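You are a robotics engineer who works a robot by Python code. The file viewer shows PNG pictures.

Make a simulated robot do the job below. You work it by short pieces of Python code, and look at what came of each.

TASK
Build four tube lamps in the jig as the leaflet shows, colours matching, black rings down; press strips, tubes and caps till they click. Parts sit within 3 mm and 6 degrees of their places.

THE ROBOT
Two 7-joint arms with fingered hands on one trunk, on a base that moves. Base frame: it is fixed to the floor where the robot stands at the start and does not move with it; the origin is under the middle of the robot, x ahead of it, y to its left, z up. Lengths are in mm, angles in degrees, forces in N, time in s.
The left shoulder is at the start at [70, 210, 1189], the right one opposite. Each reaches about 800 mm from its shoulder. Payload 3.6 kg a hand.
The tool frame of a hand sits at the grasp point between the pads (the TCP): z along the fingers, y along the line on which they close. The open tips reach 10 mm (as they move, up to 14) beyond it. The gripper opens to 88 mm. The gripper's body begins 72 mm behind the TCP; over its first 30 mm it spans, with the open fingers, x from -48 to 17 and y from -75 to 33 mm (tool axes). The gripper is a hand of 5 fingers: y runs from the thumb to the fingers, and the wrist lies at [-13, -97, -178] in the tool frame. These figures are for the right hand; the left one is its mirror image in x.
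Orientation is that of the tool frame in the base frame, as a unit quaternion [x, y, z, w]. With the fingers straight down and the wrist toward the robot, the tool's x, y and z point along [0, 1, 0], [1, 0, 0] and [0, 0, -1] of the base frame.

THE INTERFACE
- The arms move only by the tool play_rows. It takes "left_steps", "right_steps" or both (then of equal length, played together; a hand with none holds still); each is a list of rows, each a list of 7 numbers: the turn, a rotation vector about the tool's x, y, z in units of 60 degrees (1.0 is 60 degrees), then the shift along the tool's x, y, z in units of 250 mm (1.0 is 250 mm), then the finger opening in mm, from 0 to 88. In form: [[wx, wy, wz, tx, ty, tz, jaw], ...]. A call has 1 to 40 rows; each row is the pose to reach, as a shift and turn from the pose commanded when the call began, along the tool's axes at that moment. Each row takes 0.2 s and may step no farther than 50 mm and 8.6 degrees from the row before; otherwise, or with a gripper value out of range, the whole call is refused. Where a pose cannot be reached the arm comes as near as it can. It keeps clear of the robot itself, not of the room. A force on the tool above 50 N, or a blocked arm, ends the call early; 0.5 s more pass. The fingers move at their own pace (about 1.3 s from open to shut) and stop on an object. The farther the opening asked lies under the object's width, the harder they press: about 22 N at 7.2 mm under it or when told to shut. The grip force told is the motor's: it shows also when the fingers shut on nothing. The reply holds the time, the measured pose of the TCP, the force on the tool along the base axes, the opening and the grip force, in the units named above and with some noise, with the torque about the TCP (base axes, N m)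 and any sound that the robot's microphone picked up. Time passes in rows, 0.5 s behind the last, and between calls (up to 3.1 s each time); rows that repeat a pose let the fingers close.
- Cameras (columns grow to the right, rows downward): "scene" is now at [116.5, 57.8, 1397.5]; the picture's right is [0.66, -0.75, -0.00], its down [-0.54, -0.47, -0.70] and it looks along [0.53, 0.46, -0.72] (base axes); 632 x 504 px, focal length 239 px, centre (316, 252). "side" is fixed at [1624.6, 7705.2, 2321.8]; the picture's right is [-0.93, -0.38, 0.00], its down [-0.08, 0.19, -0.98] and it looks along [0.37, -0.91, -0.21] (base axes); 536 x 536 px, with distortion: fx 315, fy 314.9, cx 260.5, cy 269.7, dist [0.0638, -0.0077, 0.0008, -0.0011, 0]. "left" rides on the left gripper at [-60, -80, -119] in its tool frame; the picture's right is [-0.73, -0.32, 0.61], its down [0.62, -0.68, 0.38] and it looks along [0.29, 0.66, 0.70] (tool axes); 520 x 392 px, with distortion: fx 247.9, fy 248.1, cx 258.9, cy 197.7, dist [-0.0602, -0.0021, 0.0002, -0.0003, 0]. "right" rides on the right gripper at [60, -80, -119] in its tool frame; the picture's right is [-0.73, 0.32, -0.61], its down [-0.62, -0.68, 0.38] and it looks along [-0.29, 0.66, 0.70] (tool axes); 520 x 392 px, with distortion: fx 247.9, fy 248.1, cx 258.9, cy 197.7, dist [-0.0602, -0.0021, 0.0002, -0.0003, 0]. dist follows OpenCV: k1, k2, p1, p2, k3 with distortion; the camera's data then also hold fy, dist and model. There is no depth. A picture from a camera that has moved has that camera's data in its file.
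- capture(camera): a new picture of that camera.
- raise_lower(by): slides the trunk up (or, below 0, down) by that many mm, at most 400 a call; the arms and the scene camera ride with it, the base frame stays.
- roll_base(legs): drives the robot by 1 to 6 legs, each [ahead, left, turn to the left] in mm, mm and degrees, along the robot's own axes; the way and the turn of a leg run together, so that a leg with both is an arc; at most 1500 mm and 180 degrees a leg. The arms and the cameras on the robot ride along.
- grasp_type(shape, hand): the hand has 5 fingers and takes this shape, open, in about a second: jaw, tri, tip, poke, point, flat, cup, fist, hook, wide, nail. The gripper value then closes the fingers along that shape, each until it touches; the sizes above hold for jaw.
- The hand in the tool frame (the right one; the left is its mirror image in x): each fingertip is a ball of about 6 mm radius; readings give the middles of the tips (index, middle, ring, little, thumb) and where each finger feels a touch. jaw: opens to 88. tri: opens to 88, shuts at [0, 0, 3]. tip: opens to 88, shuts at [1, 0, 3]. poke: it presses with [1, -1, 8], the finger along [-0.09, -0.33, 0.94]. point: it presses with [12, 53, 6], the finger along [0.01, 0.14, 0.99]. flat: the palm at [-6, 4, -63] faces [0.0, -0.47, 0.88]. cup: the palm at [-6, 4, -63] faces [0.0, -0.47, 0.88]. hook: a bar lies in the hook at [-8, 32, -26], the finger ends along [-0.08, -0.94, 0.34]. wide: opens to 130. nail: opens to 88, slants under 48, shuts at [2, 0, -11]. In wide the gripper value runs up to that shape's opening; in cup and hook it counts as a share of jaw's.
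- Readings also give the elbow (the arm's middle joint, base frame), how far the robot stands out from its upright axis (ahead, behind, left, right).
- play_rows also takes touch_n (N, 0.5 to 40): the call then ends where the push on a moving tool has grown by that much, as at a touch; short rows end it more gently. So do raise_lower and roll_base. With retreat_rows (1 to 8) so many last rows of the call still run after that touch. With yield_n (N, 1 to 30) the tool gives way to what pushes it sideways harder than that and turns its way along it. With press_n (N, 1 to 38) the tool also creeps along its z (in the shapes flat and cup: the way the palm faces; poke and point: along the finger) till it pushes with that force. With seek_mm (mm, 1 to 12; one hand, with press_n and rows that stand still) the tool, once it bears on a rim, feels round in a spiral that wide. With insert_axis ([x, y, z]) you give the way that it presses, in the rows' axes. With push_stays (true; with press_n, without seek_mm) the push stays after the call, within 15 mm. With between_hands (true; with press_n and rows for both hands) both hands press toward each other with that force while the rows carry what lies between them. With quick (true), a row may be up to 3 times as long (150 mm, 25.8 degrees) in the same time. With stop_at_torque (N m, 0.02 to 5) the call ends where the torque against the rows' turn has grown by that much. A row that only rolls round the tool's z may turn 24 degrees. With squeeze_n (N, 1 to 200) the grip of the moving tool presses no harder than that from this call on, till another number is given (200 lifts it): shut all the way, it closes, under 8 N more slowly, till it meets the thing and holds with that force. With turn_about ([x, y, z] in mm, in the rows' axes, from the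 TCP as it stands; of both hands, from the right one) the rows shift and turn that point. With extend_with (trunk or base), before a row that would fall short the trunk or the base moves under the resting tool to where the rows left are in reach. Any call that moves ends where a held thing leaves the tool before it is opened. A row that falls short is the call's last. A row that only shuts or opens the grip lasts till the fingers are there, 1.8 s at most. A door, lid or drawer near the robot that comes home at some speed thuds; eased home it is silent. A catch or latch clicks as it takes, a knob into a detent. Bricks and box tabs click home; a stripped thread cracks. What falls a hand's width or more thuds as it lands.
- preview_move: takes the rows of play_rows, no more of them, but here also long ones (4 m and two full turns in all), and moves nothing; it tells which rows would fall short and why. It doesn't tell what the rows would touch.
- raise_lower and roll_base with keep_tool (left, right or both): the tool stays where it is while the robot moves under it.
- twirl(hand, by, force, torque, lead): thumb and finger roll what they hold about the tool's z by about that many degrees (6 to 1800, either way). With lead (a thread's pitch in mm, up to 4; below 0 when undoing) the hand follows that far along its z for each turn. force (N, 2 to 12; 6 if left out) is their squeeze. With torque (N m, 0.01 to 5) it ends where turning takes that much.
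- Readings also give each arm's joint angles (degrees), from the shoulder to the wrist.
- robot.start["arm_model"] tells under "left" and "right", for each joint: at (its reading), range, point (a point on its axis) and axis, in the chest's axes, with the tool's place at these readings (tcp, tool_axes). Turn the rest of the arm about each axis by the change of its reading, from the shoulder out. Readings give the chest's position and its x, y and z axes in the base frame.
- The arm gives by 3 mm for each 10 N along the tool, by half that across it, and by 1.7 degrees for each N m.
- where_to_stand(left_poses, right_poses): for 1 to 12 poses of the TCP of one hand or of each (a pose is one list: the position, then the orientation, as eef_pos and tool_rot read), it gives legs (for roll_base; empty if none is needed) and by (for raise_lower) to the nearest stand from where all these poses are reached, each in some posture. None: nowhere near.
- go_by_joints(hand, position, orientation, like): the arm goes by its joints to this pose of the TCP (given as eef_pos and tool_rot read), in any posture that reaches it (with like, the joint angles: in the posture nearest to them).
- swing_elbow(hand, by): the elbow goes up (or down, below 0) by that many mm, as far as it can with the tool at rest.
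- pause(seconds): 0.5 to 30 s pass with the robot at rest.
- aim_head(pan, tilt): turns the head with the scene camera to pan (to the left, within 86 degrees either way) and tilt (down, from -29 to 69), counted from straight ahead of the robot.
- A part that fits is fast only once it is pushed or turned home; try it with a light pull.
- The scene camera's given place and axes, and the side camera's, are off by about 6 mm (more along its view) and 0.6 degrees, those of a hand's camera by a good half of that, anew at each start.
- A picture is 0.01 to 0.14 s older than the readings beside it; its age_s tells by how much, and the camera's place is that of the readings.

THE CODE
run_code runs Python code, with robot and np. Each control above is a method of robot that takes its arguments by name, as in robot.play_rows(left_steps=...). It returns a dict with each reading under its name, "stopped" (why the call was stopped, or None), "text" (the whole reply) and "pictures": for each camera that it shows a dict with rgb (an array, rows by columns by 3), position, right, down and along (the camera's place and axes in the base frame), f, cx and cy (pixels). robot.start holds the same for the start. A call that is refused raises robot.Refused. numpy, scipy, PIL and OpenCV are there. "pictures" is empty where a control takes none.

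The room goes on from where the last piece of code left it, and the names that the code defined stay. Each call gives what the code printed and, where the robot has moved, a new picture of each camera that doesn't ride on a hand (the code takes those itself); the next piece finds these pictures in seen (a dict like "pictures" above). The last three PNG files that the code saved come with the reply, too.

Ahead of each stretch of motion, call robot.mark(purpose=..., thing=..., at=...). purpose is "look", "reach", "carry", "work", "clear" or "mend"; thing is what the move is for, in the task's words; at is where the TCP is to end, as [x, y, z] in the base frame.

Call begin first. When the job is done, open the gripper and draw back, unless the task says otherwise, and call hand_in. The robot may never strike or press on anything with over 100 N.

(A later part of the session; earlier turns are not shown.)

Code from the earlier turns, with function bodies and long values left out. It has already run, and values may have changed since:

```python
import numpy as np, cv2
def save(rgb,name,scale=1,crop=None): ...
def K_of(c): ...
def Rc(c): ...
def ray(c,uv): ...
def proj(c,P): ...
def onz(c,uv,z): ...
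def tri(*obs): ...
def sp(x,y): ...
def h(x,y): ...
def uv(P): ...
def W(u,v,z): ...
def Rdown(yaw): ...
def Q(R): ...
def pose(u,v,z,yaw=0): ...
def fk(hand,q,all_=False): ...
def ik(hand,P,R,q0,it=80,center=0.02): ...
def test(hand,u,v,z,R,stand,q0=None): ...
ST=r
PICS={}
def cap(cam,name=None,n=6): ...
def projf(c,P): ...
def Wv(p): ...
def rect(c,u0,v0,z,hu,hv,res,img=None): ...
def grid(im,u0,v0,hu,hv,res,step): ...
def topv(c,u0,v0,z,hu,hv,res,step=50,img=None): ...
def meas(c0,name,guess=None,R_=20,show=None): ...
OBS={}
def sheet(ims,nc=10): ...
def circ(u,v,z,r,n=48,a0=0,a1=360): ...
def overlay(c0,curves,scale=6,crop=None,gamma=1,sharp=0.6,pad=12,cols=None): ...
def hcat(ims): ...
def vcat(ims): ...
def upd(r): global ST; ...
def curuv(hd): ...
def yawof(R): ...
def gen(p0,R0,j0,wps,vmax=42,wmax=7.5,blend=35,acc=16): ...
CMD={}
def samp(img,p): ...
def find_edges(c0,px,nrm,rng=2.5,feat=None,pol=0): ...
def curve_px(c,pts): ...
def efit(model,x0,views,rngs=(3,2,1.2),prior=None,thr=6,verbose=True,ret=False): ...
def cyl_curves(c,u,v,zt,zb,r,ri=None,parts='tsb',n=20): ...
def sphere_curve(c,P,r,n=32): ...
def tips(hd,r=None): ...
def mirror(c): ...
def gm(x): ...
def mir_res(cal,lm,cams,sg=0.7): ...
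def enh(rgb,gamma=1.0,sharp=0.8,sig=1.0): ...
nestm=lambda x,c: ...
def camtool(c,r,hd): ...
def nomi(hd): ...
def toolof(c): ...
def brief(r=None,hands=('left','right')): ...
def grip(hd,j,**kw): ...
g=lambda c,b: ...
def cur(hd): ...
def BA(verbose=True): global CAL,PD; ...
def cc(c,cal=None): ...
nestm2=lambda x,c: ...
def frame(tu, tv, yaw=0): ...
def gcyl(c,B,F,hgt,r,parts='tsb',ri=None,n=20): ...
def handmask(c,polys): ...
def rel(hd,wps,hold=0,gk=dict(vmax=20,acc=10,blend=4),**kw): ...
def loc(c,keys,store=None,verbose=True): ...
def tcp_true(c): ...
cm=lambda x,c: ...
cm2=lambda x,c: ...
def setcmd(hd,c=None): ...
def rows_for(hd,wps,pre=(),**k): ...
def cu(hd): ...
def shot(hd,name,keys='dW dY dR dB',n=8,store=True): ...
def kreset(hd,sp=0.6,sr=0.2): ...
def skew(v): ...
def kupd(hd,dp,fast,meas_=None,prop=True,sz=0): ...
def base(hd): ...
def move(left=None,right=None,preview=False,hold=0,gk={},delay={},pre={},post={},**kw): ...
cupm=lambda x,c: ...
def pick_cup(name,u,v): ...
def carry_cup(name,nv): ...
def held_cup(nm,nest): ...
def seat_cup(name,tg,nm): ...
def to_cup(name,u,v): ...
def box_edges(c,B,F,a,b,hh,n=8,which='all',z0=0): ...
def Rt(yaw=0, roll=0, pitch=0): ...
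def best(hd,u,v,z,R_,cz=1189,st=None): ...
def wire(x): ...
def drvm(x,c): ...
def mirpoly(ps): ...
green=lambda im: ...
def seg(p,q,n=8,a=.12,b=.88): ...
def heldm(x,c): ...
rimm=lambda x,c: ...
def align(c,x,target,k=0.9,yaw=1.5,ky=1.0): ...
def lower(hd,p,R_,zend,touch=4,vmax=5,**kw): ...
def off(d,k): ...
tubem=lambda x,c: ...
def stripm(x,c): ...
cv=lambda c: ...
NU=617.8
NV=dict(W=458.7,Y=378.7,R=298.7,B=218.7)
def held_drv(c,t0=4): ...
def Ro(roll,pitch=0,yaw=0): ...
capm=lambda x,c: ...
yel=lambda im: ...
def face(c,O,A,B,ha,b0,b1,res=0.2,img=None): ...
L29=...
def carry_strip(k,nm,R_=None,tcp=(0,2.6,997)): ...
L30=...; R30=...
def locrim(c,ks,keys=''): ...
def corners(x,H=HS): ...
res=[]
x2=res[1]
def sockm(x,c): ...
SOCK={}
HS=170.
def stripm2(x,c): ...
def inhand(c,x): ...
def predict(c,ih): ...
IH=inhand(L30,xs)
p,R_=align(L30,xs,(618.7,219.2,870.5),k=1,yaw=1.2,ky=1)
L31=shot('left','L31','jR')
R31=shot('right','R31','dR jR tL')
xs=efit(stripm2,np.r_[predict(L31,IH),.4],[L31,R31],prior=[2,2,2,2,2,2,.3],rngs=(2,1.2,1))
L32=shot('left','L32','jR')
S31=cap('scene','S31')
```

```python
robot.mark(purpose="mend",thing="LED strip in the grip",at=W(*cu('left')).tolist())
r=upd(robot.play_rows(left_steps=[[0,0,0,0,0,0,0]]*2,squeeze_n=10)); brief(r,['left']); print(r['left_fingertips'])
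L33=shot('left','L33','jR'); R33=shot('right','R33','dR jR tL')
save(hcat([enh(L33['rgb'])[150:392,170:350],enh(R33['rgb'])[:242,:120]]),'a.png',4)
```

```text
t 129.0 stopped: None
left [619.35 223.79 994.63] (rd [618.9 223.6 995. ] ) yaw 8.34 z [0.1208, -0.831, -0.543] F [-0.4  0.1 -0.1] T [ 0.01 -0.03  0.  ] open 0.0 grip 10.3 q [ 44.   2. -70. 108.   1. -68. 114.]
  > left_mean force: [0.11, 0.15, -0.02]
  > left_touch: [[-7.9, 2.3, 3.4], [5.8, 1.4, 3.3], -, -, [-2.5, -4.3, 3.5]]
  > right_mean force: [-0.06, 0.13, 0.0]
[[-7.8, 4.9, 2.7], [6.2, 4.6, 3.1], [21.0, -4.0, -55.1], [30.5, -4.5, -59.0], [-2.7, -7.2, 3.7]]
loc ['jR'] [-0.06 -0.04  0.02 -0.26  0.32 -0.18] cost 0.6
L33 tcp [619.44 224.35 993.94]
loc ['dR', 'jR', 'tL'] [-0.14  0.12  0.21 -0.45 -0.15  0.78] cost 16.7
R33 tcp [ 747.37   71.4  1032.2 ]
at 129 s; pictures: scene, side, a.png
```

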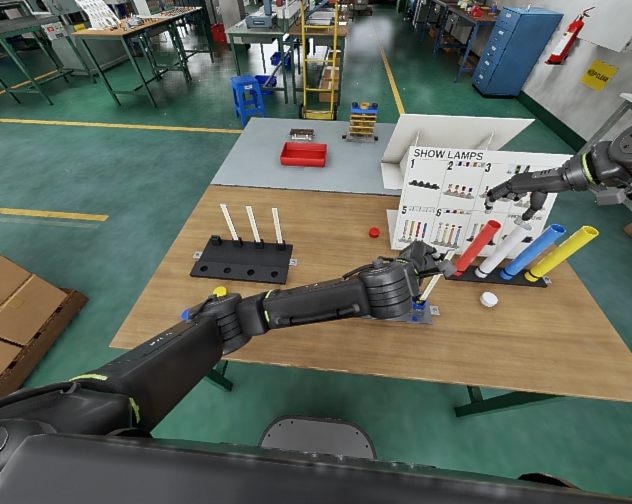

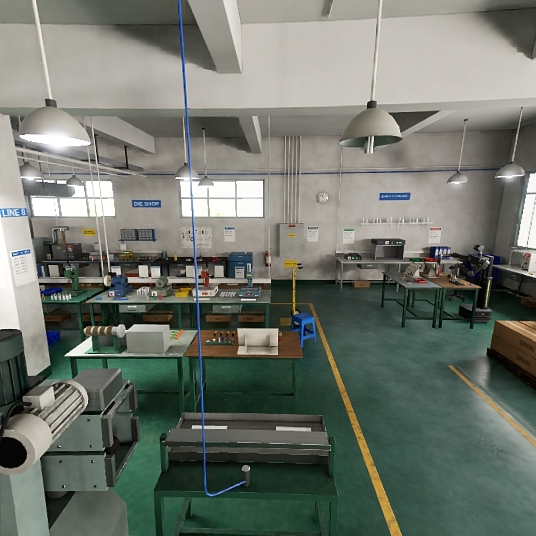

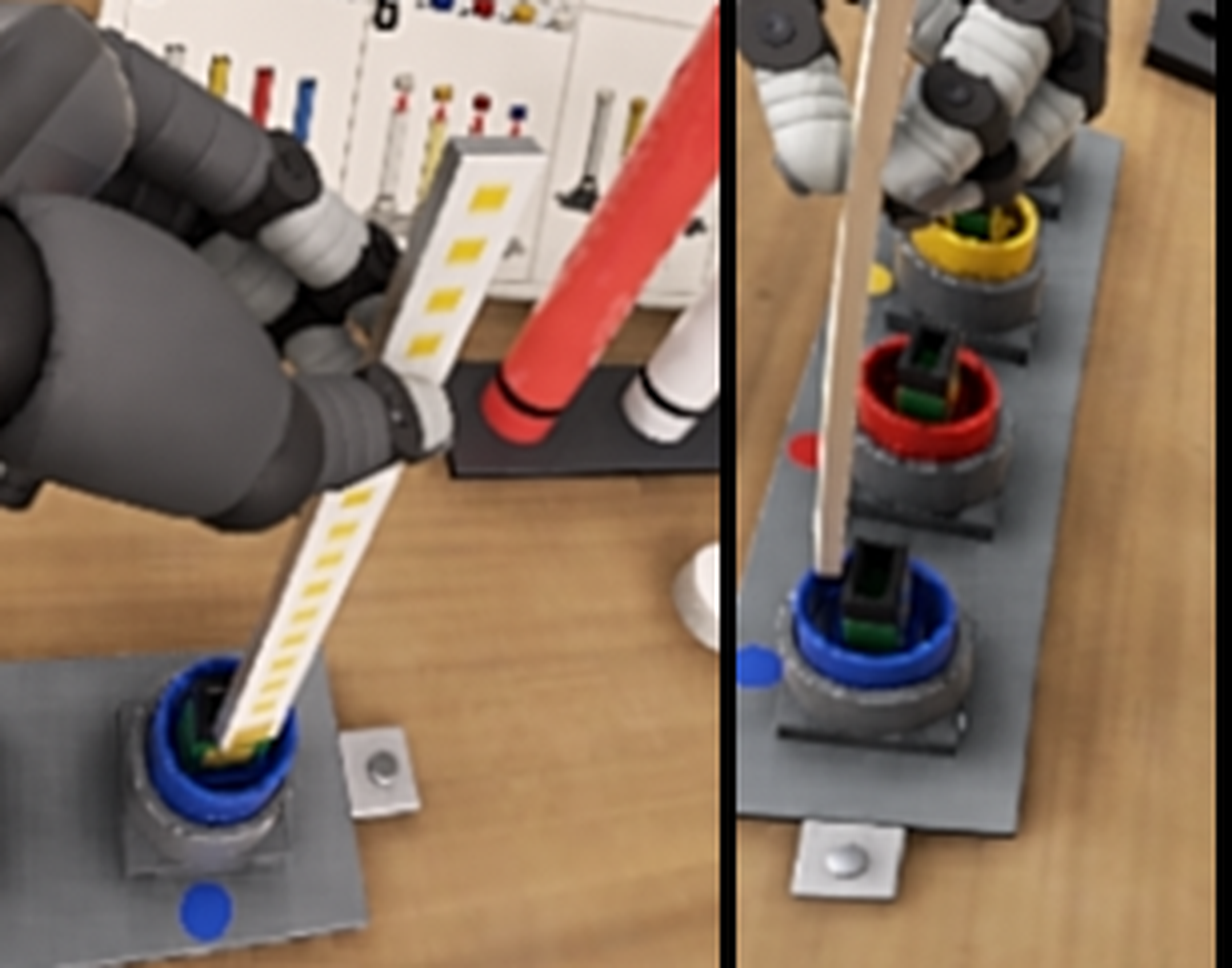

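```python
from scipy.optimize import minimize
def find_strip(c,LT=47.5):
    t,R_=tcp_true(c); piv=t+R_@[0,-0.5,3]; d=cc(c)
    im=c['rgb'].astype(np.float32); wh=cv2.GaussianBlur(np.maximum(im.min(-1),np.minimum(im[...,0],im[...,1])*(yel(im)>95)*0.9),(0,0),0.7); ye=cv2.GaussianBlur(yel(im),(0,0),0.8)
    zs=np.linspace(4,85,20); o=np.ones_like(zs)
    IN=np.vstack([np.c_[-2*o,s*4.8*o,zs] for s in(1,-1)]); OUT=np.vstack([np.c_[-2*o,s*9.3*o,zs] for s in(1,-1)])
    BI=np.array([[-2,s,3.] for s in(-5,0,5)]); BO=np.array([[-2,s,-4.] for s in(-5,0,5)])
    LED=np.array([[-2,0,HS-7.5-9.6*i] for i in range(4)]); NL=np.vstack([LED+[0,0,4.8],LED+[0,5,0],LED-[0,5,0]])
    ALL=np.vstack([IN,OUT,BI,BO,LED,NL]); ix=np.cumsum([0,40,40,3,3,4,12])
    def tox(y):
        F=frame(y[0],y[1],y[5]); return np.r_[piv+[y[2],y[3],y[4]]-F@[0,0,HS-LT],y[0],y[1],y[5]]
    def sc(y):
        x=tox(y); p=projf(d,Wv(ALL@frame(*x[3:6]).T+x[:3]))[None]; w=samp(wh,p)[0]; e=samp(ye,p)[0]
        return -(w[:40].mean()-w[40:80].mean()+.6*(w[80:83].mean()-w[83:86].mean())+.8*(e[86:90].mean()-e[90:].mean()))+(y[2]/1.0)**2+(y[3]/2)**2+(y[4]/2)**2+(y[5]/4)**2
    g=sorted((sc([a,b,0,0,0,0]),a,b) for a in np.arange(-20,21,1.5) for b in np.arange(-12,13,1.))
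    rs=[minimize(sc,[a,b,0,0,0,0],method='Nelder-Mead',options=dict(initial_simplex=np.array([a,b,0,0,0,0])+np.vstack([np.zeros(6),np.eye(6)*1.5]),maxfev=600,xatol=.05,fatol=.05)) for s_,a,b in g[:40:8]]
    r=min(rs,key=lambda r:r.fun); return tox(r.x)
def held_strip(L_,R_=None,k='B'):
    x=np.r_[find_strip(L_),.45]
    x=efit(stripm2,x,[L_],prior=[3,3,3,3,3,4,.01],rngs=(1.5,1.2,1))
    ims=[]
    if R_ is not None: x=efit(stripm2,x,[L_,R_],prior=[2,2,2,2,2,2,.1],rngs=(1.5,1.2,1))
    print('in hand',inhand(L_,x)[0],'axis',inhand(L_,x)[1][:,2].round(3).tolist(),'normal',inhand(L_,x)[1][:,0].round(3).tolist())
    return x,hcat([overlay(c,[p for p,o in stripm2(x,cc(c))+sockm(SOCK[k],c)],5.5,gamma=.6) for c in(L_,R_) if c is not None])
OBS.pop(('R33','dR'),None);OBS.pop(('R31','dR'),None);loc(R33,'jR tL');loc(R31,'jR tL')
for c in(L30,L31): held_strip(c)
xs,a=held_strip(L33,R33)
r=upd(robot.pause(seconds=1)); print(r['left_fingertips'],r['left_grip_force'])
L34=shot('left','L34','jR'); R34=shot('right','R34','jR tL')
xs,b=held_strip(L34,R34); save(hcat([a,b]),'a.png')
```

```text
loc ['jR', 'tL'] [ 0.05 -0.03 -0.01 -0.23 -0.19  0.08] cost 1.0
loc ['jR', 'tL'] [ 0.05 -0.03 -0.01 -0.24 -0.2   0.11] cost 1.2
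fit [625.27 210.27 875.93  -4.5    4.12  -2.56   0.45] sd [0.49 0.44 1.12 0.3  0.23 0.88 0.01] n 65 med px 0.08
in hand [98.13  1.59 71.29] axis [-0.825, -0.033, -0.565] normal [-0.093, 0.993, 0.078]
fit [593.41 224.02 872.7   12.46  -2.32  10.53   0.45] sd [0.28 0.27 1.04 0.59 0.35 0.91 0.01] n 65 med px 0.09
in hand [103.53 -25.5   63.14] axis [-0.858, 0.205, -0.471] normal [0.194, 0.978, 0.072]
fit [608.99 219.87 871.41   4.54  -0.14   9.01   0.45] sd [0.44 0.37 1.18 0.42 0.26 0.85 0.01] n 64 med px 0.08
fit [608.76 220.08 871.59   4.55  -0.18   9.07   1.28] sd [0.09 0.11 0.13 0.08 0.07 0.42 0.07] n 99 med px 0.11
in hand [101.26 -10.79  68.8 ] axis [-0.845, 0.075, -0.53] normal [0.07, 0.997, 0.03]
[[-6.4, 6.1, 3.0], [7.0, 4.1, 4.4], [21.0, -4.0, -55.1], [30.5, -4.5, -59.0], [-1.5, -6.8, 2.6]] 10.1
loc ['jR'] [-0.06 -0.04  0.02 -0.28  0.31 -0.17] cost 0.6
L34 tcp [619.46 224.38 993.84]
loc ['jR', 'tL'] [ 0.05 -0.03 -0.01 -0.23 -0.18  0.08] cost 1.1
R34 tcp [ 746.88   71.68 1032.78]
fit [611.31 215.63 867.16   5.15   0.96   6.95   0.45] sd [0.55 0.47 1.6  0.56 0.33 1.24 0.01] n 65 med px 0.11
fit [611.1  216.01 869.77   4.01   1.61   8.45   0.43] sd [0.14 0.13 0.18 0.12 0.09 0.46 0.07] n 96 med px 0.15
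in hand [100.3   -9.09  73.42] axis [-0.827, 0.07, -0.557] normal [0.059, 0.998, 0.038]
at 130 s; pictures: scene, side, a.png
```

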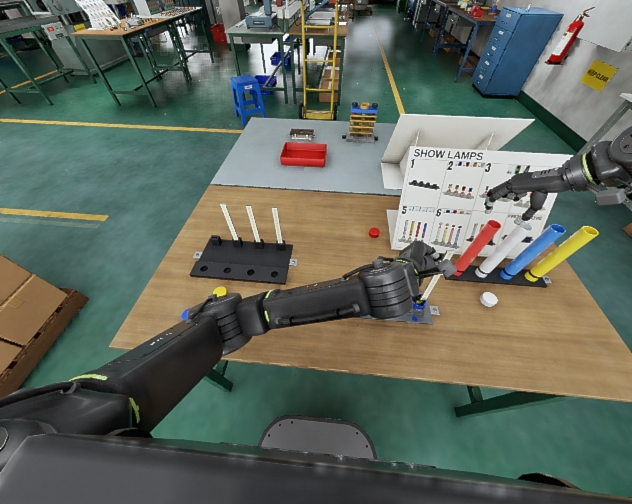

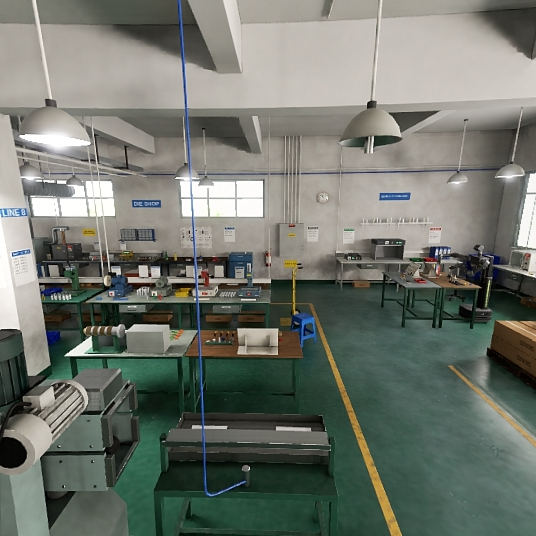

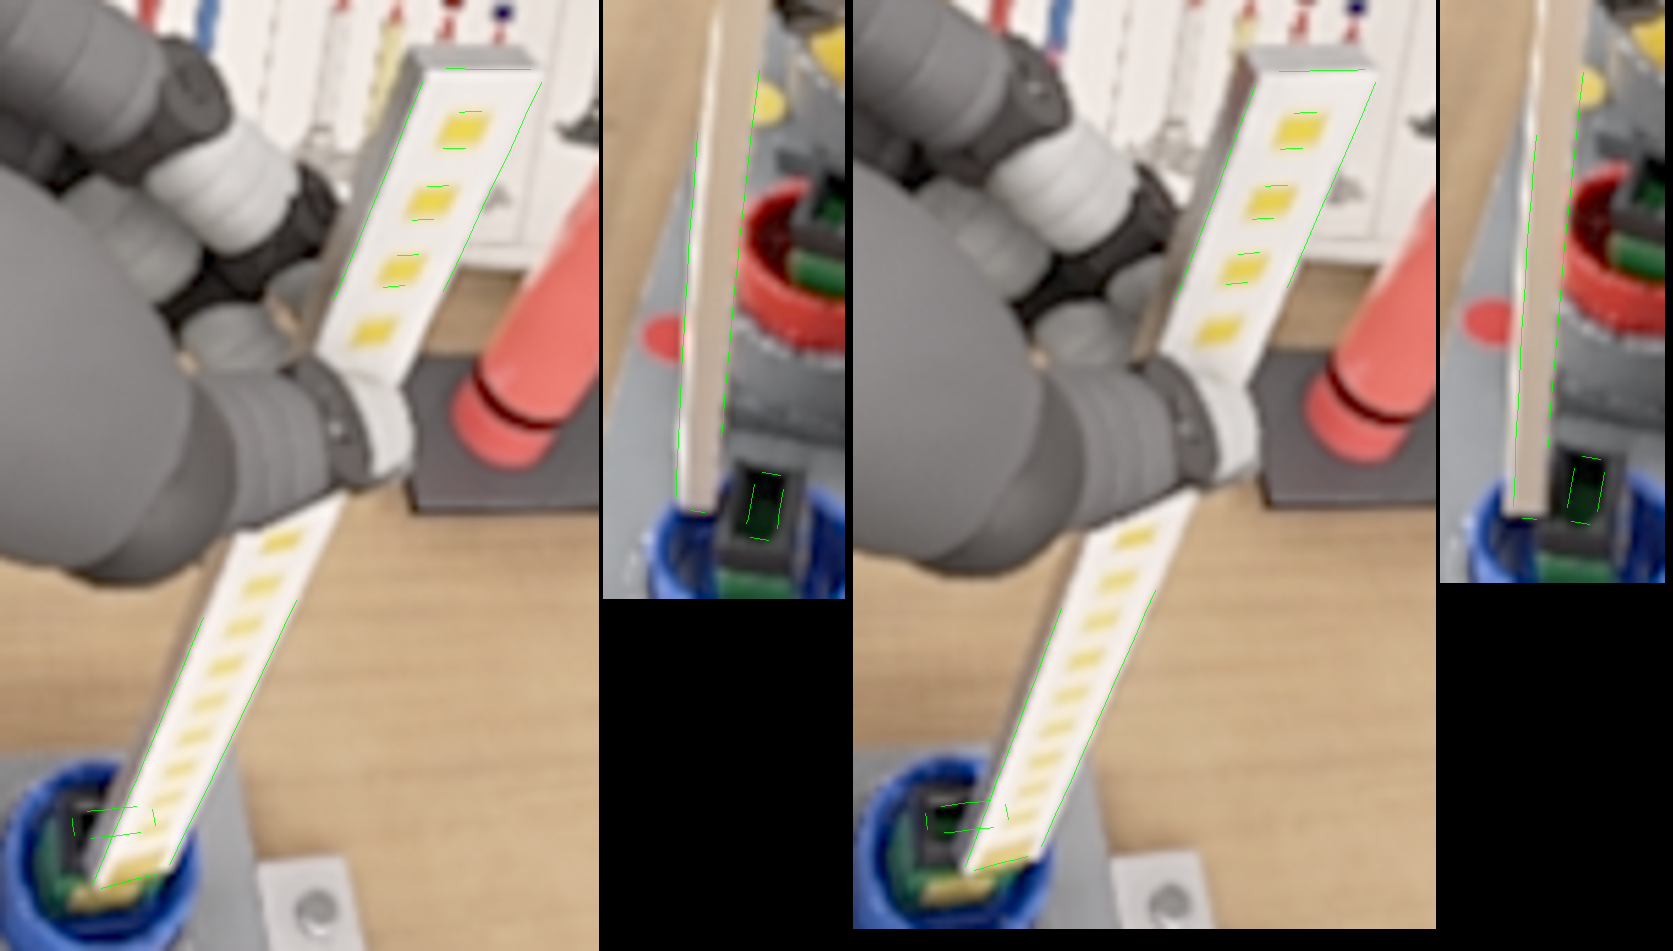

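```python
for i in range(3):
    r=upd(robot.pause(seconds=0.6)); print(r['left_fingertips'],r['left_grip_force'],r.get('left_touch'))
    L34=shot('left','L34','jR',store=False); xs,b=held_strip(L34)
save(b,'a.png')
```

```text
[[-6.4, 6.1, 3.0], [7.0, 4.1, 4.4], [21.0, -4.0, -55.1], [30.5, -4.5, -59.0], [-1.5, -6.8, 2.6]] 10.2 [[-7.1, 1.9, 3.3], [7.7, 1.5, 3.7], None, None, [-0.8, -2.9, 2.3]]
loc ['jR'] [-0.06 -0.04  0.02 -0.27  0.3  -0.17] cost 0.6
L34 tcp [619.46 224.36 993.84]
fit [611.49 217.31 868.93   4.11   0.79   7.86   0.45] sd [0.49 0.42 1.44 0.5  0.3  1.02 0.01] n 64 med px 0.08
in hand [101.69  -8.5   72.82] axis [-0.835, 0.07, -0.545] normal [0.054, 0.998, 0.046]
[[-6.4, 6.1, 3.0], [7.0, 4.1, 4.4], [21.0, -4.0, -55.1], [30.5, -4.5, -59.0], [-1.5, -6.8, 2.6]] 10.1 [[-6.7, 2.1, 2.9], [6.8, 1.2, 4.0], None, None, [0.5, -3.0, 2.7]]
loc ['jR'] [-0.06 -0.04  0.02 -0.26  0.3  -0.17] cost 0.6
L34 tcp [619.46 224.35 993.85]
fit [611.8  217.56 869.01   3.87   0.72   7.82   0.45] sd [0.47 0.4  1.35 0.44 0.26 0.95 0.01] n 64 med px 0.07
in hand [101.74  -8.16  72.61] axis [-0.836, 0.065, -0.545] normal [0.05, 0.998, 0.044]
[[-6.4, 6.1, 3.0], [7.0, 4.1, 4.4], [21.0, -4.0, -55.1], [30.5, -4.5, -59.0], [-1.5, -6.8, 2.6]] 10.3 [[-6.8, 2.4, 3.0], [6.7, 1.3, 3.6], None, None, [0.0, -3.0, 2.5]]
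loc ['jR'] [-0.06 -0.04  0.02 -0.28  0.3  -0.17] cost 0.6
L34 tcp [619.47 224.38 993.84]
fit [611.9  217.52 868.69   3.97   0.66   7.65   0.45] sd [0.48 0.41 1.38 0.45 0.27 0.97 0.01] n 64 med px 0.09
in hand [101.95  -8.08  72.85] axis [-0.837, 0.067, -0.544] normal [0.049, 0.998, 0.047]
at 132 s; pictures: scene, side, a.png
```

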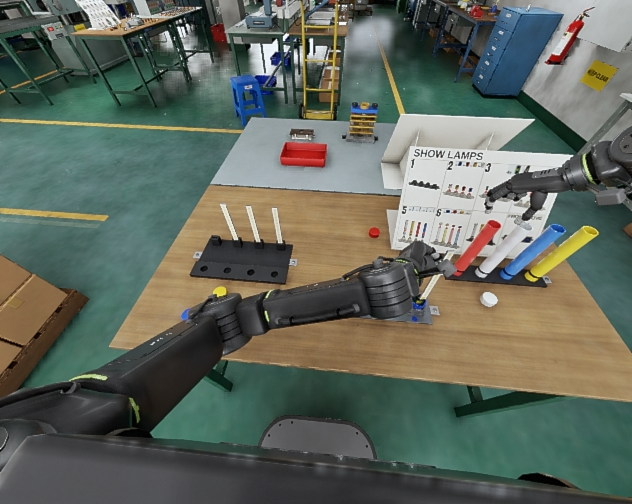

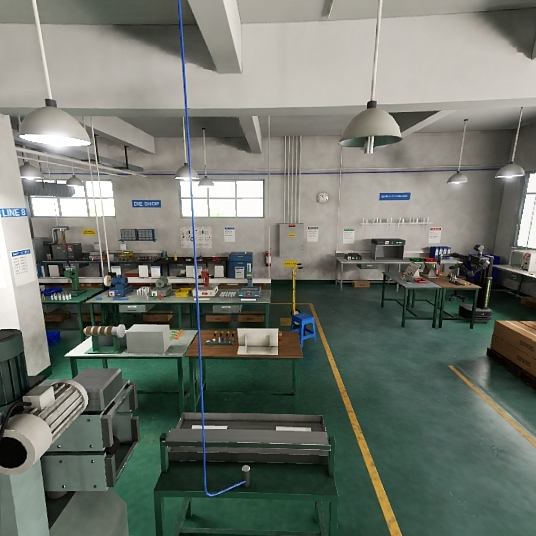

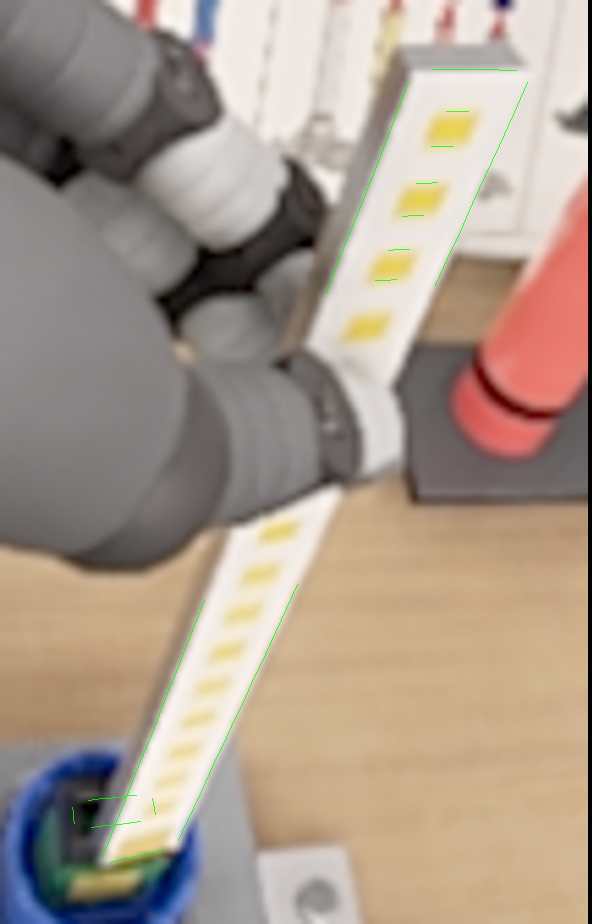

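```python
def stripm2(x,c):
    F=frame(x[3],x[4],x[5]); H=HS; w=6.9;t=2.0; mn={'feat':lambda im:im.min(-1)}
    if c['cam']=='left':
        lo=c.get('lo',85);hi=c.get('hi',32)
        L_=[(seg([-t,s*w,0],[-t,s*w,lo],max(6,int(lo/6)),.03,.95),mn) for s in(1,-1)]+[(seg([-t,s*w,H-hi],[-t,s*w,H],max(8,int(hi/5)),.05,.95),mn) for s in(1,-1)]+[(seg([-t,w,H],[-t,-w,H],8,.15,.85),mn),(seg([-t,w,0],[-t,-w,0],6,.15,.85),{})]
        for i in range(int(hi/9.6)):
            for dz in(-2.3,2.3): L_.append((seg([-t,2.6,H-7.5-9.6*i+dz],[-t,-2.6,H-7.5-9.6*i+dz],3,.25,.75),{'feat':yel,'pol':1 if dz>0 else -1,'w':.7}))
    else:
        b=x[6]; C=F.T@(uv(c['position'])-x[:3]); w1=w if C[0]<-t else -w; w2=w if C[0]>t else -w; hv=c.get('hv',100)
        L_=[(seg([-t-b,w1,0],[-t-b,w1,hv],16,.03,.95),{}),(seg([t+b,w2,0],[t+b,w2,hv],16,.03,.95),{}),(seg([-t,-w,-b],[t,-w,-b],3,.25,.75),{})]
    return [(p@F.T+x[:3],o) for p,o in L_]
R34=shot('right','R34','jR tL',store=False); xs,a=held_strip(L34,R34)
p,R_=align(L34,xs,(618.7,219.2,870.5),k=1,yaw=1.5,ky=1); print(p,cu('left'))
pl=cu('left')
robot.mark(purpose="carry",thing="LED strip to the blue lamp",at=W(*p).tolist())
move(left=[(p,R_,None)],gk=dict(vmax=5,wmax=2,acc=3))
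L35=shot('left','L35','jR',store=False); R35=shot('right','R35','jR tL',store=False)
xs,b=held_strip(L35,R35); save(hcat([a,b]),'a.png')
```

```text
loc ['jR', 'tL'] [ 0.05 -0.03 -0.01 -0.23 -0.18  0.09] cost 1.1
R34 tcp [ 746.89   71.68 1032.78]
fit [611.9  217.52 868.69   3.97   0.66   7.65   0.45] sd [0.48 0.41 1.38 0.45 0.27 0.97 0.01] n 64 med px 0.09
fit [611.35 218.05 870.28   3.47   0.93   8.68   0.85] sd [0.08 0.12 0.15 0.07 0.07 0.51 0.05] n 99 med px 0.12
in hand [100.95  -8.55  71.48] axis [-0.834, 0.059, -0.549] normal [0.052, 0.998, 0.028]
[619.78 223.18 994.41] [619.26 223.81 994.59]
t 133.3 stopped: None
left [618.97 222.82 994.61] (rd [618.6 222.6 994.7] ) yaw 1.25 z [0.0509, -0.8357, -0.5468] F [ 0.2  0.3 -0.6] T [-0.02  0.01  0.01] open 0.0 grip 9.9 q [ 46.   5. -71. 108.   5. -61. 109.]
  > left_touch: [[-7.7, 1.9, 2.8], [7.4, 1.4, 3.2], -, -, [0.5, -3.8, 3.1]]
  cmd left [619.43 223.03 994.5 ] innov [-0.8 -0.4  0.2] [-0.14 -0.05  0.05]
loc ['jR'] [-0.06 -0.01  0.01 -0.06  0.29 -0.17] cost 0.4
L35 tcp [618.93 223.16 994.27]
loc ['jR', 'tL'] [ 0.05 -0.03 -0.   -0.26 -0.2   0.11] cost 1.1
R35 tcp [ 746.84   71.61 1032.75]
fit [615.6  223.12 870.92   0.77  -1.92   0.31   0.45] sd [0.43 0.38 1.15 0.39 0.32 0.88 0.01] n 65 med px 0.08
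fit [615.96 222.8  870.21   0.96  -2.06  -0.17   0.58] sd [0.08 0.13 0.15 0.08 0.08 0.48 0.08] n 99 med px 0.12
in hand [103.25 -10.23  68.08] axis [-0.853, 0.074, -0.516] normal [0.05, 0.997, 0.062]
at 133 s; pictures: scene, side, a.png
```

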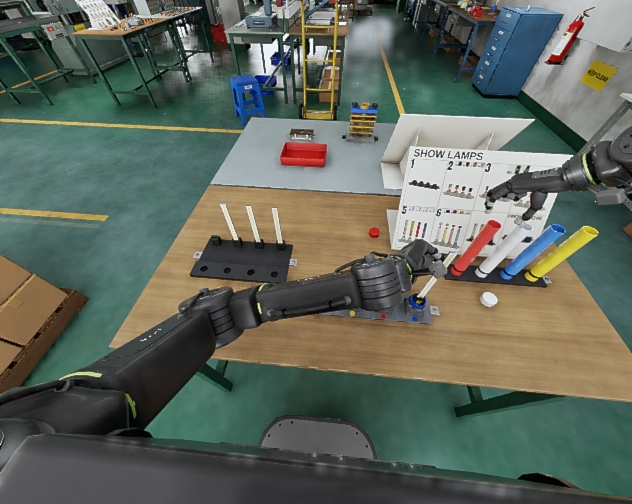

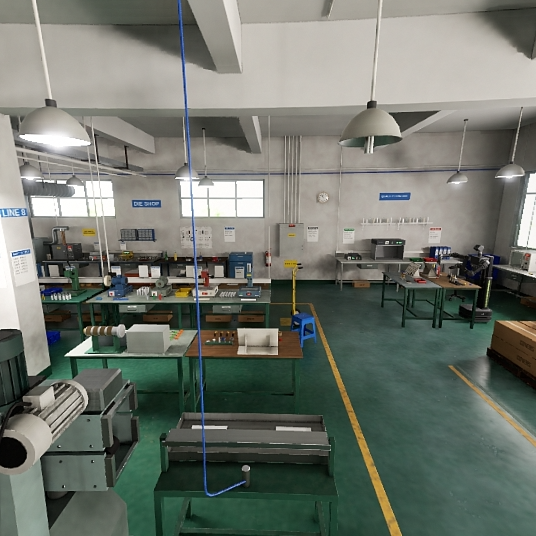

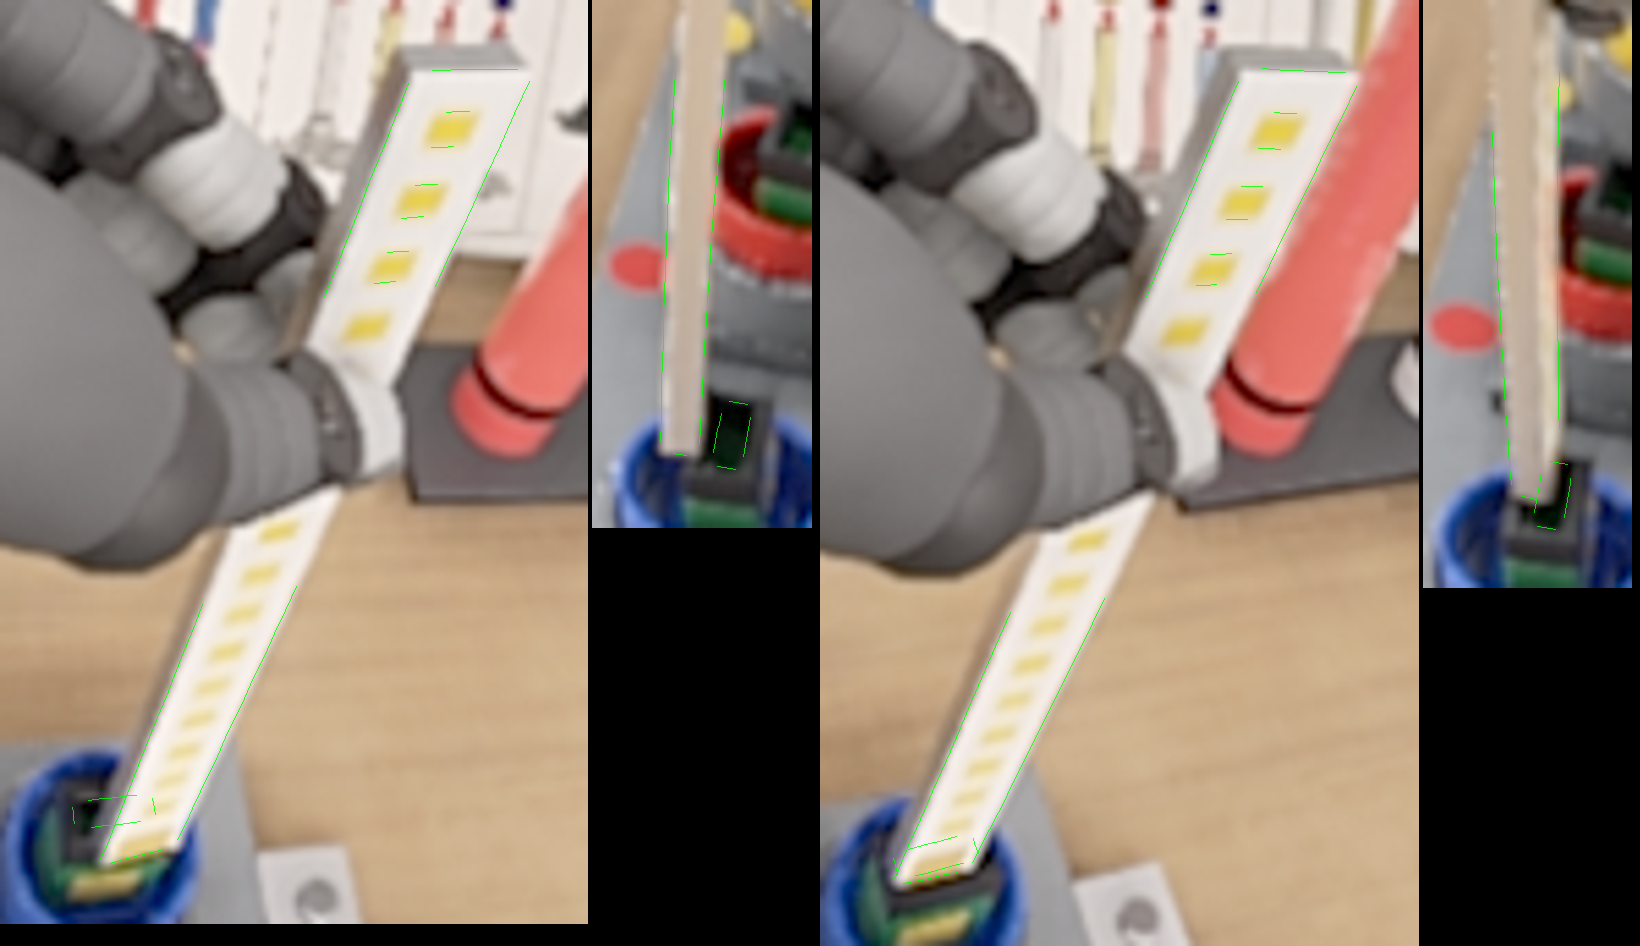

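```python
for i in range(2):
    r=upd(robot.pause(seconds=0.7)); print(r['left_fingertips'],r['left_grip_force'])
    L35=shot('left','L35','jR',store=False); R35=shot('right','R35','jR tL',store=False); xs,b=held_strip(L35,R35)
save(b,'a.png')
```

```text
[[-7.3, 5.1, 3.0], [7.0, 4.1, 4.4], [21.0, -4.0, -55.1], [30.5, -4.5, -59.0], [-0.3, -7.7, 2.9]] 10.0
loc ['jR'] [-0.06 -0.01  0.01 -0.05  0.33 -0.19] cost 0.5
L35 tcp [619.05 223.35 994.17]
loc ['jR', 'tL'] [ 0.05 -0.03 -0.01 -0.27 -0.17  0.12] cost 1.2
R35 tcp [ 746.87   71.68 1032.73]
fit [620.47 221.3  870.59  -1.55  -0.87  -0.49   0.45] sd [0.51 0.44 1.29 0.37 0.3  0.85 0.01] n 65 med px 0.08
fit [620.86 220.97 869.74  -1.35  -1.03  -1.13   0.55] sd [0.07 0.12 0.16 0.07 0.08 0.47 0.07] n 100 med px 0.09
in hand [102.62  -5.41  70.22] axis [-0.845, 0.034, -0.534] normal [0.006, 0.999, 0.054]
[[-7.3, 5.1, 3.0], [7.0, 4.1, 4.4], [21.0, -4.0, -55.1], [30.5, -4.5, -59.0], [-0.3, -7.7, 2.9]] 10.0
loc ['jR'] [-0.06 -0.01  0.01 -0.07  0.32 -0.18] cost 0.4
L35 tcp [619.02 223.28 994.16]
loc ['jR', 'tL'] [ 0.05 -0.03 -0.   -0.27 -0.17  0.13] cost 1.2
R35 tcp [ 746.87   71.69 1032.71]
fit [620.5  221.2  870.39  -1.5   -0.91  -0.63   0.45] sd [0.53 0.46 1.4  0.41 0.33 0.93 0.01] n 65 med px 0.08
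fit [620.84 220.92 869.78  -1.37  -1.02  -1.17   0.56] sd [0.08 0.12 0.17 0.08 0.08 0.5  0.07] n 100 med px 0.10
in hand [102.58  -5.4   70.18] axis [-0.845, 0.033, -0.534] normal [0.005, 0.999, 0.054]
at 135 s; pictures: scene, side, a.png
```

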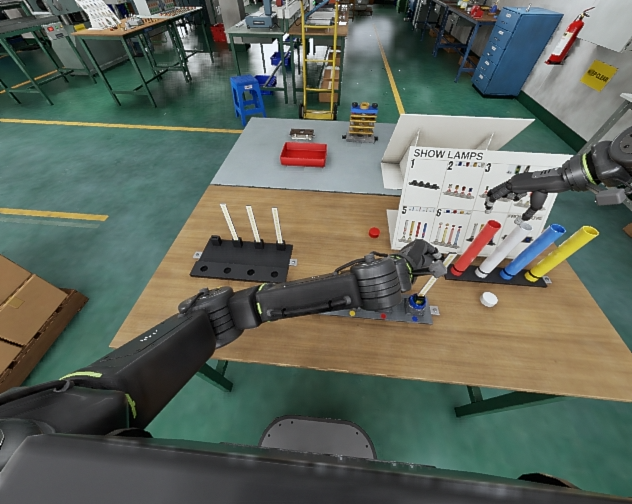

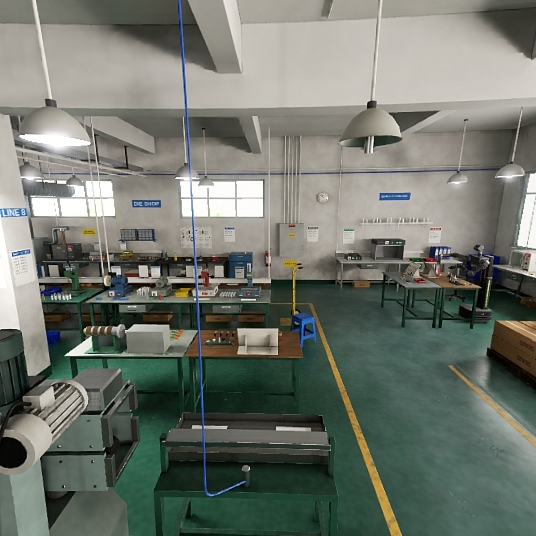

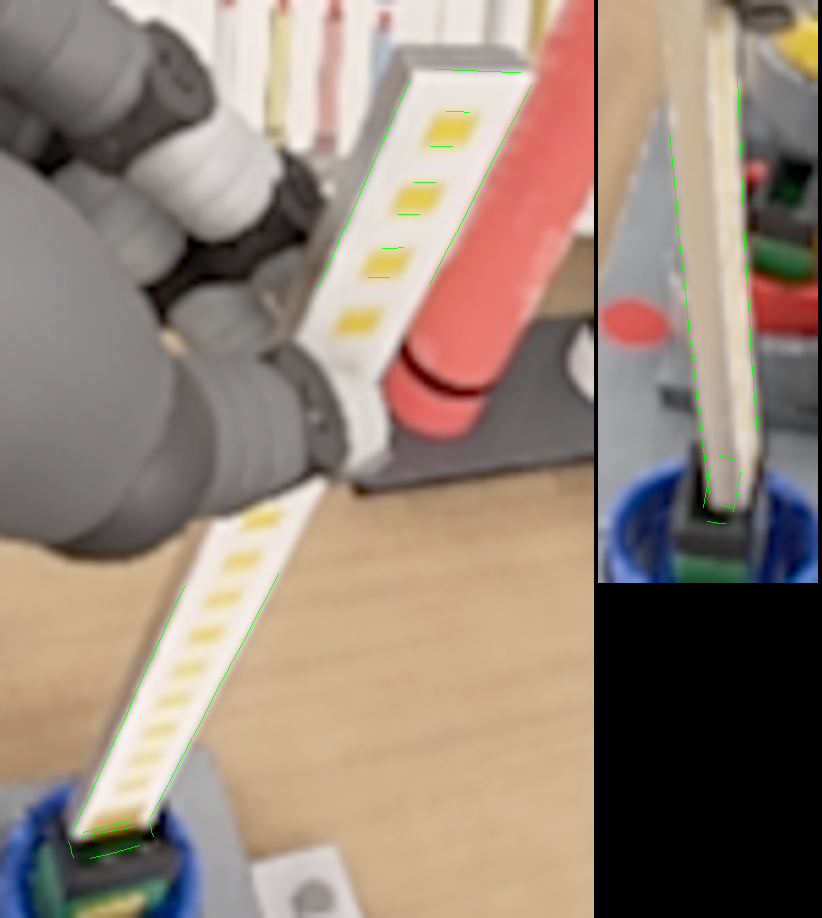

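```python
pl=cu('left'); R_=CMD['left'][1]; d=np.array([618.8,219.3])-xs[:2]
robot.mark(purpose="carry",thing="LED strip to the blue lamp",at=W(pl[0]+d[0],pl[1]+d[1],pl[2]-8).tolist())
move(left=[(pl+[*d,-0.8],R_,None),(pl+[*d,-7.5],R_,None)],gk=dict(vmax=4,wmax=2,acc=4,blend=.5),touch_n=2.5)
L36=shot('left','L36','jR',store=False); R36=shot('right','R36','jR tL',store=False); xs,b=held_strip(L36,R36); save(b,'a.png')
```

```text
t 135.8 stopped: None
left [616.12 221.56 987.14] (rd [616.9 221.  986.7] ) yaw 1.20 z [0.0497, -0.8356, -0.5471] F [0.1 0.2 0.1] T [-0.04  0.03 -0.02] open 0.0 grip 10.0 q [ 45.   5. -71. 107.   4. -60. 109.]
  > left_touch: [[-7.3, 2.0, 2.7], [7.1, 0.8, 2.7], -, -, [0.6, -3.7, 2.9]]
  cmd left [616.98 221.46 987.05] innov [-1.3  0.2  0.1] [-0.08  0.03 -0.01]
loc ['jR'] [ 0.08 -0.04  0.02 -0.25 -0.43  0.25] cost 1.0
L36 tcp [616.11 222.3  987.83]
loc ['jR', 'tL'] [ 0.05 -0.03 -0.01 -0.23 -0.18  0.11] cost 1.1
R36 tcp [ 746.91   71.68 1032.77]
fit [617.91 219.17 864.11  -1.4   -0.7   -1.14   0.45] sd [0.46 0.39 1.14 0.34 0.29 0.91 0.01] n 65 med px 0.09
fit [618.18 218.93 863.23  -1.11  -0.93  -1.77   0.46] sd [0.08 0.13 0.16 0.08 0.08 0.38 0.05] n 98 med px 0.07
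in hand [102.21  -5.32  71.16] axis [-0.844, 0.039, -0.535] normal [0.004, 0.998, 0.065]
at 136 s; pictures: scene, side, a.png
```

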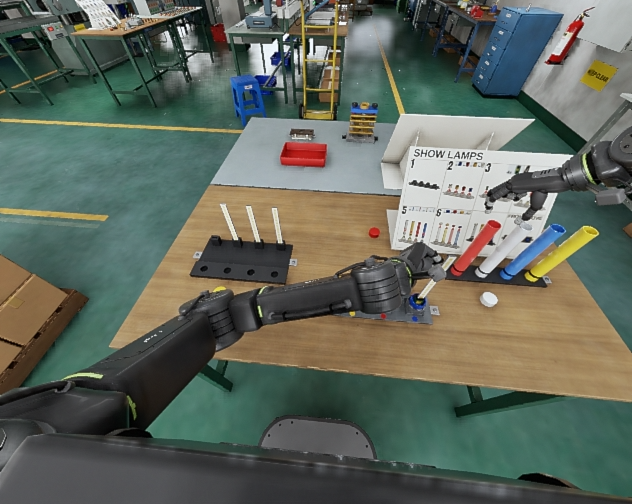

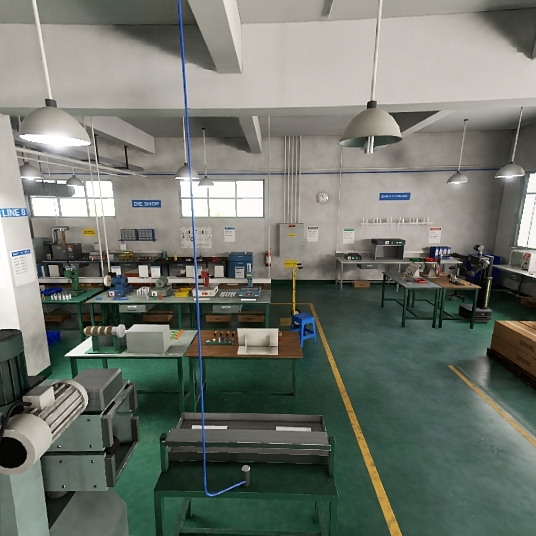

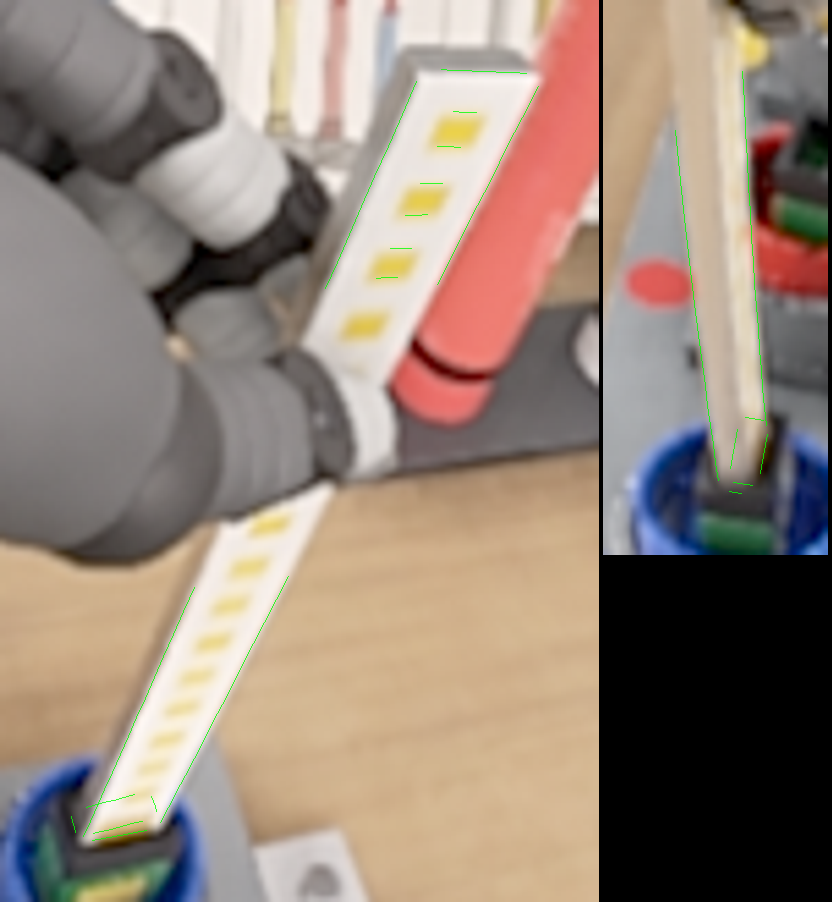

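```python
pl=cu('left'); R_=CMD['left'][1]
robot.mark(purpose="work",thing="press the LED strip into the blue lamp's driver",at=W(pl[0]+1.6,pl[1]+1.6,pl[2]-8).tolist())
move(left=[(pl+[1.6,1.6,-2],R_,None),(pl+[1.6,1.6,-13],R_,None)],gk=dict(vmax=2,wmax=2,acc=2,blend=.5),touch_n=13,squeeze_n=16)
print(ST['left_fingertips'])
L37=shot('left','L37','jR',store=False); R37=shot('right','R37','jR tL',store=False); xs,b=held_strip(L37,R37); save(b,'a.png')
```

```text
t 137.8 stopped: None
left [618.67 224.53 977.92] (rd [618.3 223.8 978.9] ) yaw 1.17 z [0.0518, -0.8355, -0.547] F [ 1.   0.5 11.8] T [-0.03 -0.02  0.01] open 0.0 grip 15.8 q [ 44.   6. -72. 106.   4. -58. 110.]
  > left_touch: [[-6.7, 2.8, 3.1], [5.6, 1.9, 2.9], -, -, [-2.0, -2.8, 3.2]]
  > heard: snap
  cmd left [618.62 223.44 975.08] innov [0.1 1.5 3.9] [-0.05 -0.26 -0.04]
[[-7.3, 5.7, 3.8], [5.5, 4.9, 3.5], [21.0, -4.0, -55.1], [30.5, -4.5, -59.0], [-1.7, -7.0, 3.2]]
loc ['jR'] [ 0.03  0.05 -0.03  0.36 -0.17  0.08] cost 0.5
L37 tcp [619.1  224.75 977.21]
loc ['jR', 'tL'] [-0.   -0.05 -0.01 -0.4   0.08  0.09] cost 1.2
R37 tcp [ 746.53   72.42 1033.02]
fit [621.59 216.39 854.81  -0.48   0.73  -0.89   0.45] sd [0.58 0.53 1.44 0.46 0.34 1.04 0.01] n 62 med px 0.09
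fit [620.92 217.02 856.48  -1.01   1.07  -0.33   0.44] sd [0.12 0.11 0.25 0.1  0.1  0.57 0.1 ] n 67 med px 0.08
in hand [96.59 -5.97 72.61] axis [-0.825, 0.046, -0.563] normal [0.024, 0.999, 0.047]
at 138 s; pictures: scene, side, a.png
```

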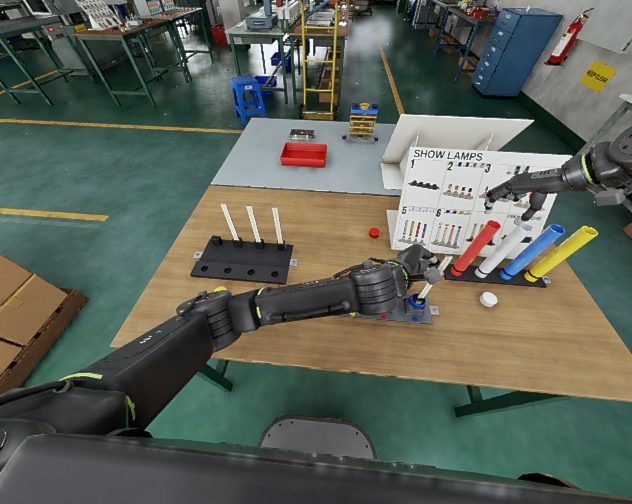

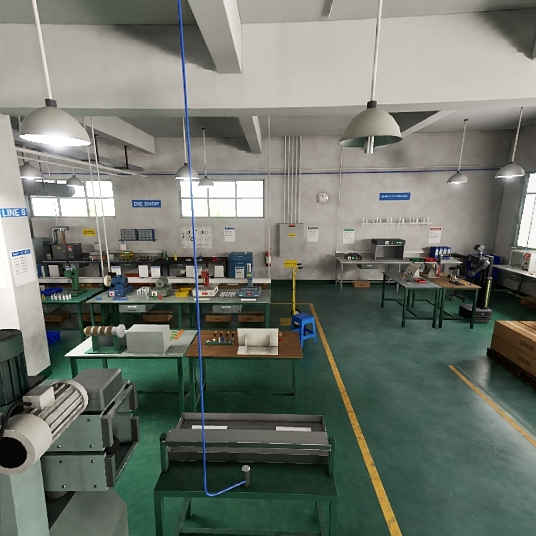

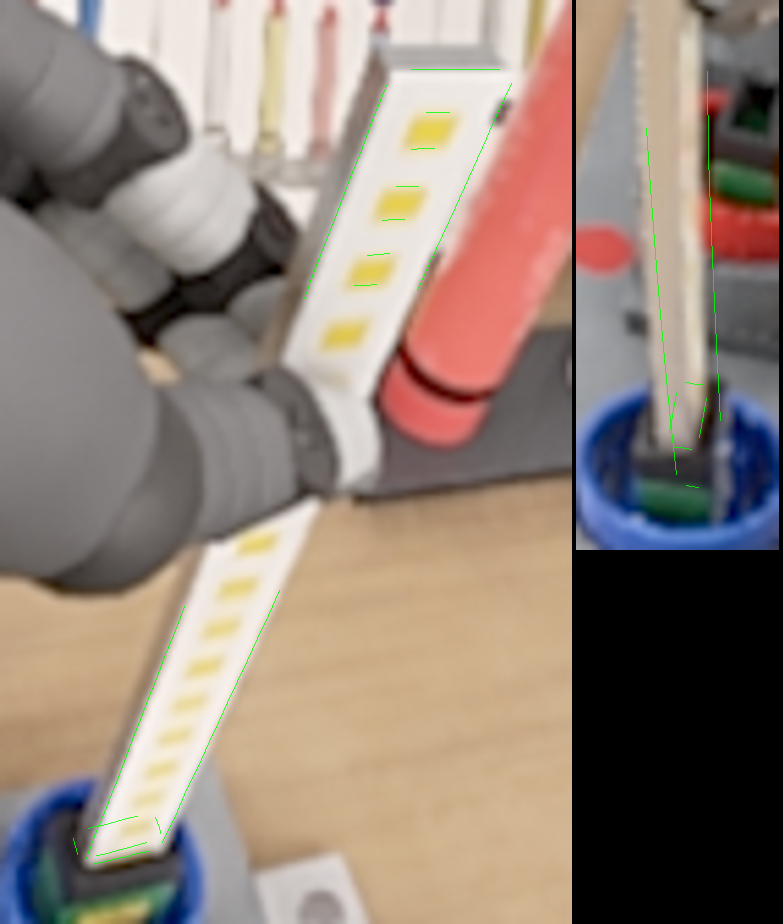

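```python
pl=cu('left'); R_=CMD['left'][1]
robot.mark(purpose="work",thing="light pull on the LED strip",at=W(pl[0],pl[1],985).tolist())
move(left=[((pl[0]-.3,pl[1],985.5),R_,None)],gk=dict(vmax=4,wmax=2,acc=4),touch_n=18,squeeze_n=10)
L38=shot('left','L38','jR',store=False); R38=shot('right','R38','jR tL',store=False)
save(hcat([overlay(c,[circ(NU,NV['B'],850.2,18.2)]+[p for p,o in sockm(SOCK['B'],c)],8,gamma=.6) for c in(L37,L38,R37,R38)]),'a.png')
```

```text
t 139.1 stopped: None
left [618.12 222.45 984.27] (rd [618.6 222.  985. ] ) yaw 1.21 z [0.0501, -0.8321, -0.5523] F [ 0.2  0.  -0.8] T [ 0.01 -0.   -0.03] open 0.0 grip 9.9 q [ 45.   5. -72. 107.   4. -60. 110.]
  > left_touch: [[-8.0, 1.0, 2.9], [6.4, 1.8, 3.5], -, -, [-1.6, -3.4, 3.2]]
  cmd left [618.27 223.21 985.21] innov [-0.2 -1.  -1.2] [0.31 0.08 0.04]
loc ['jR'] [ 0.04 -0.06  0.03 -0.45 -0.18  0.12] cost 0.8
L38 tcp [618.11 223.42 983.5 ]
loc ['jR', 'tL'] [-0.02  0.02 -0.05  0.03  0.26  0.18] cost 0.7
R38 tcp [ 746.99   71.98 1032.78]
at 139 s; pictures: scene, side
```

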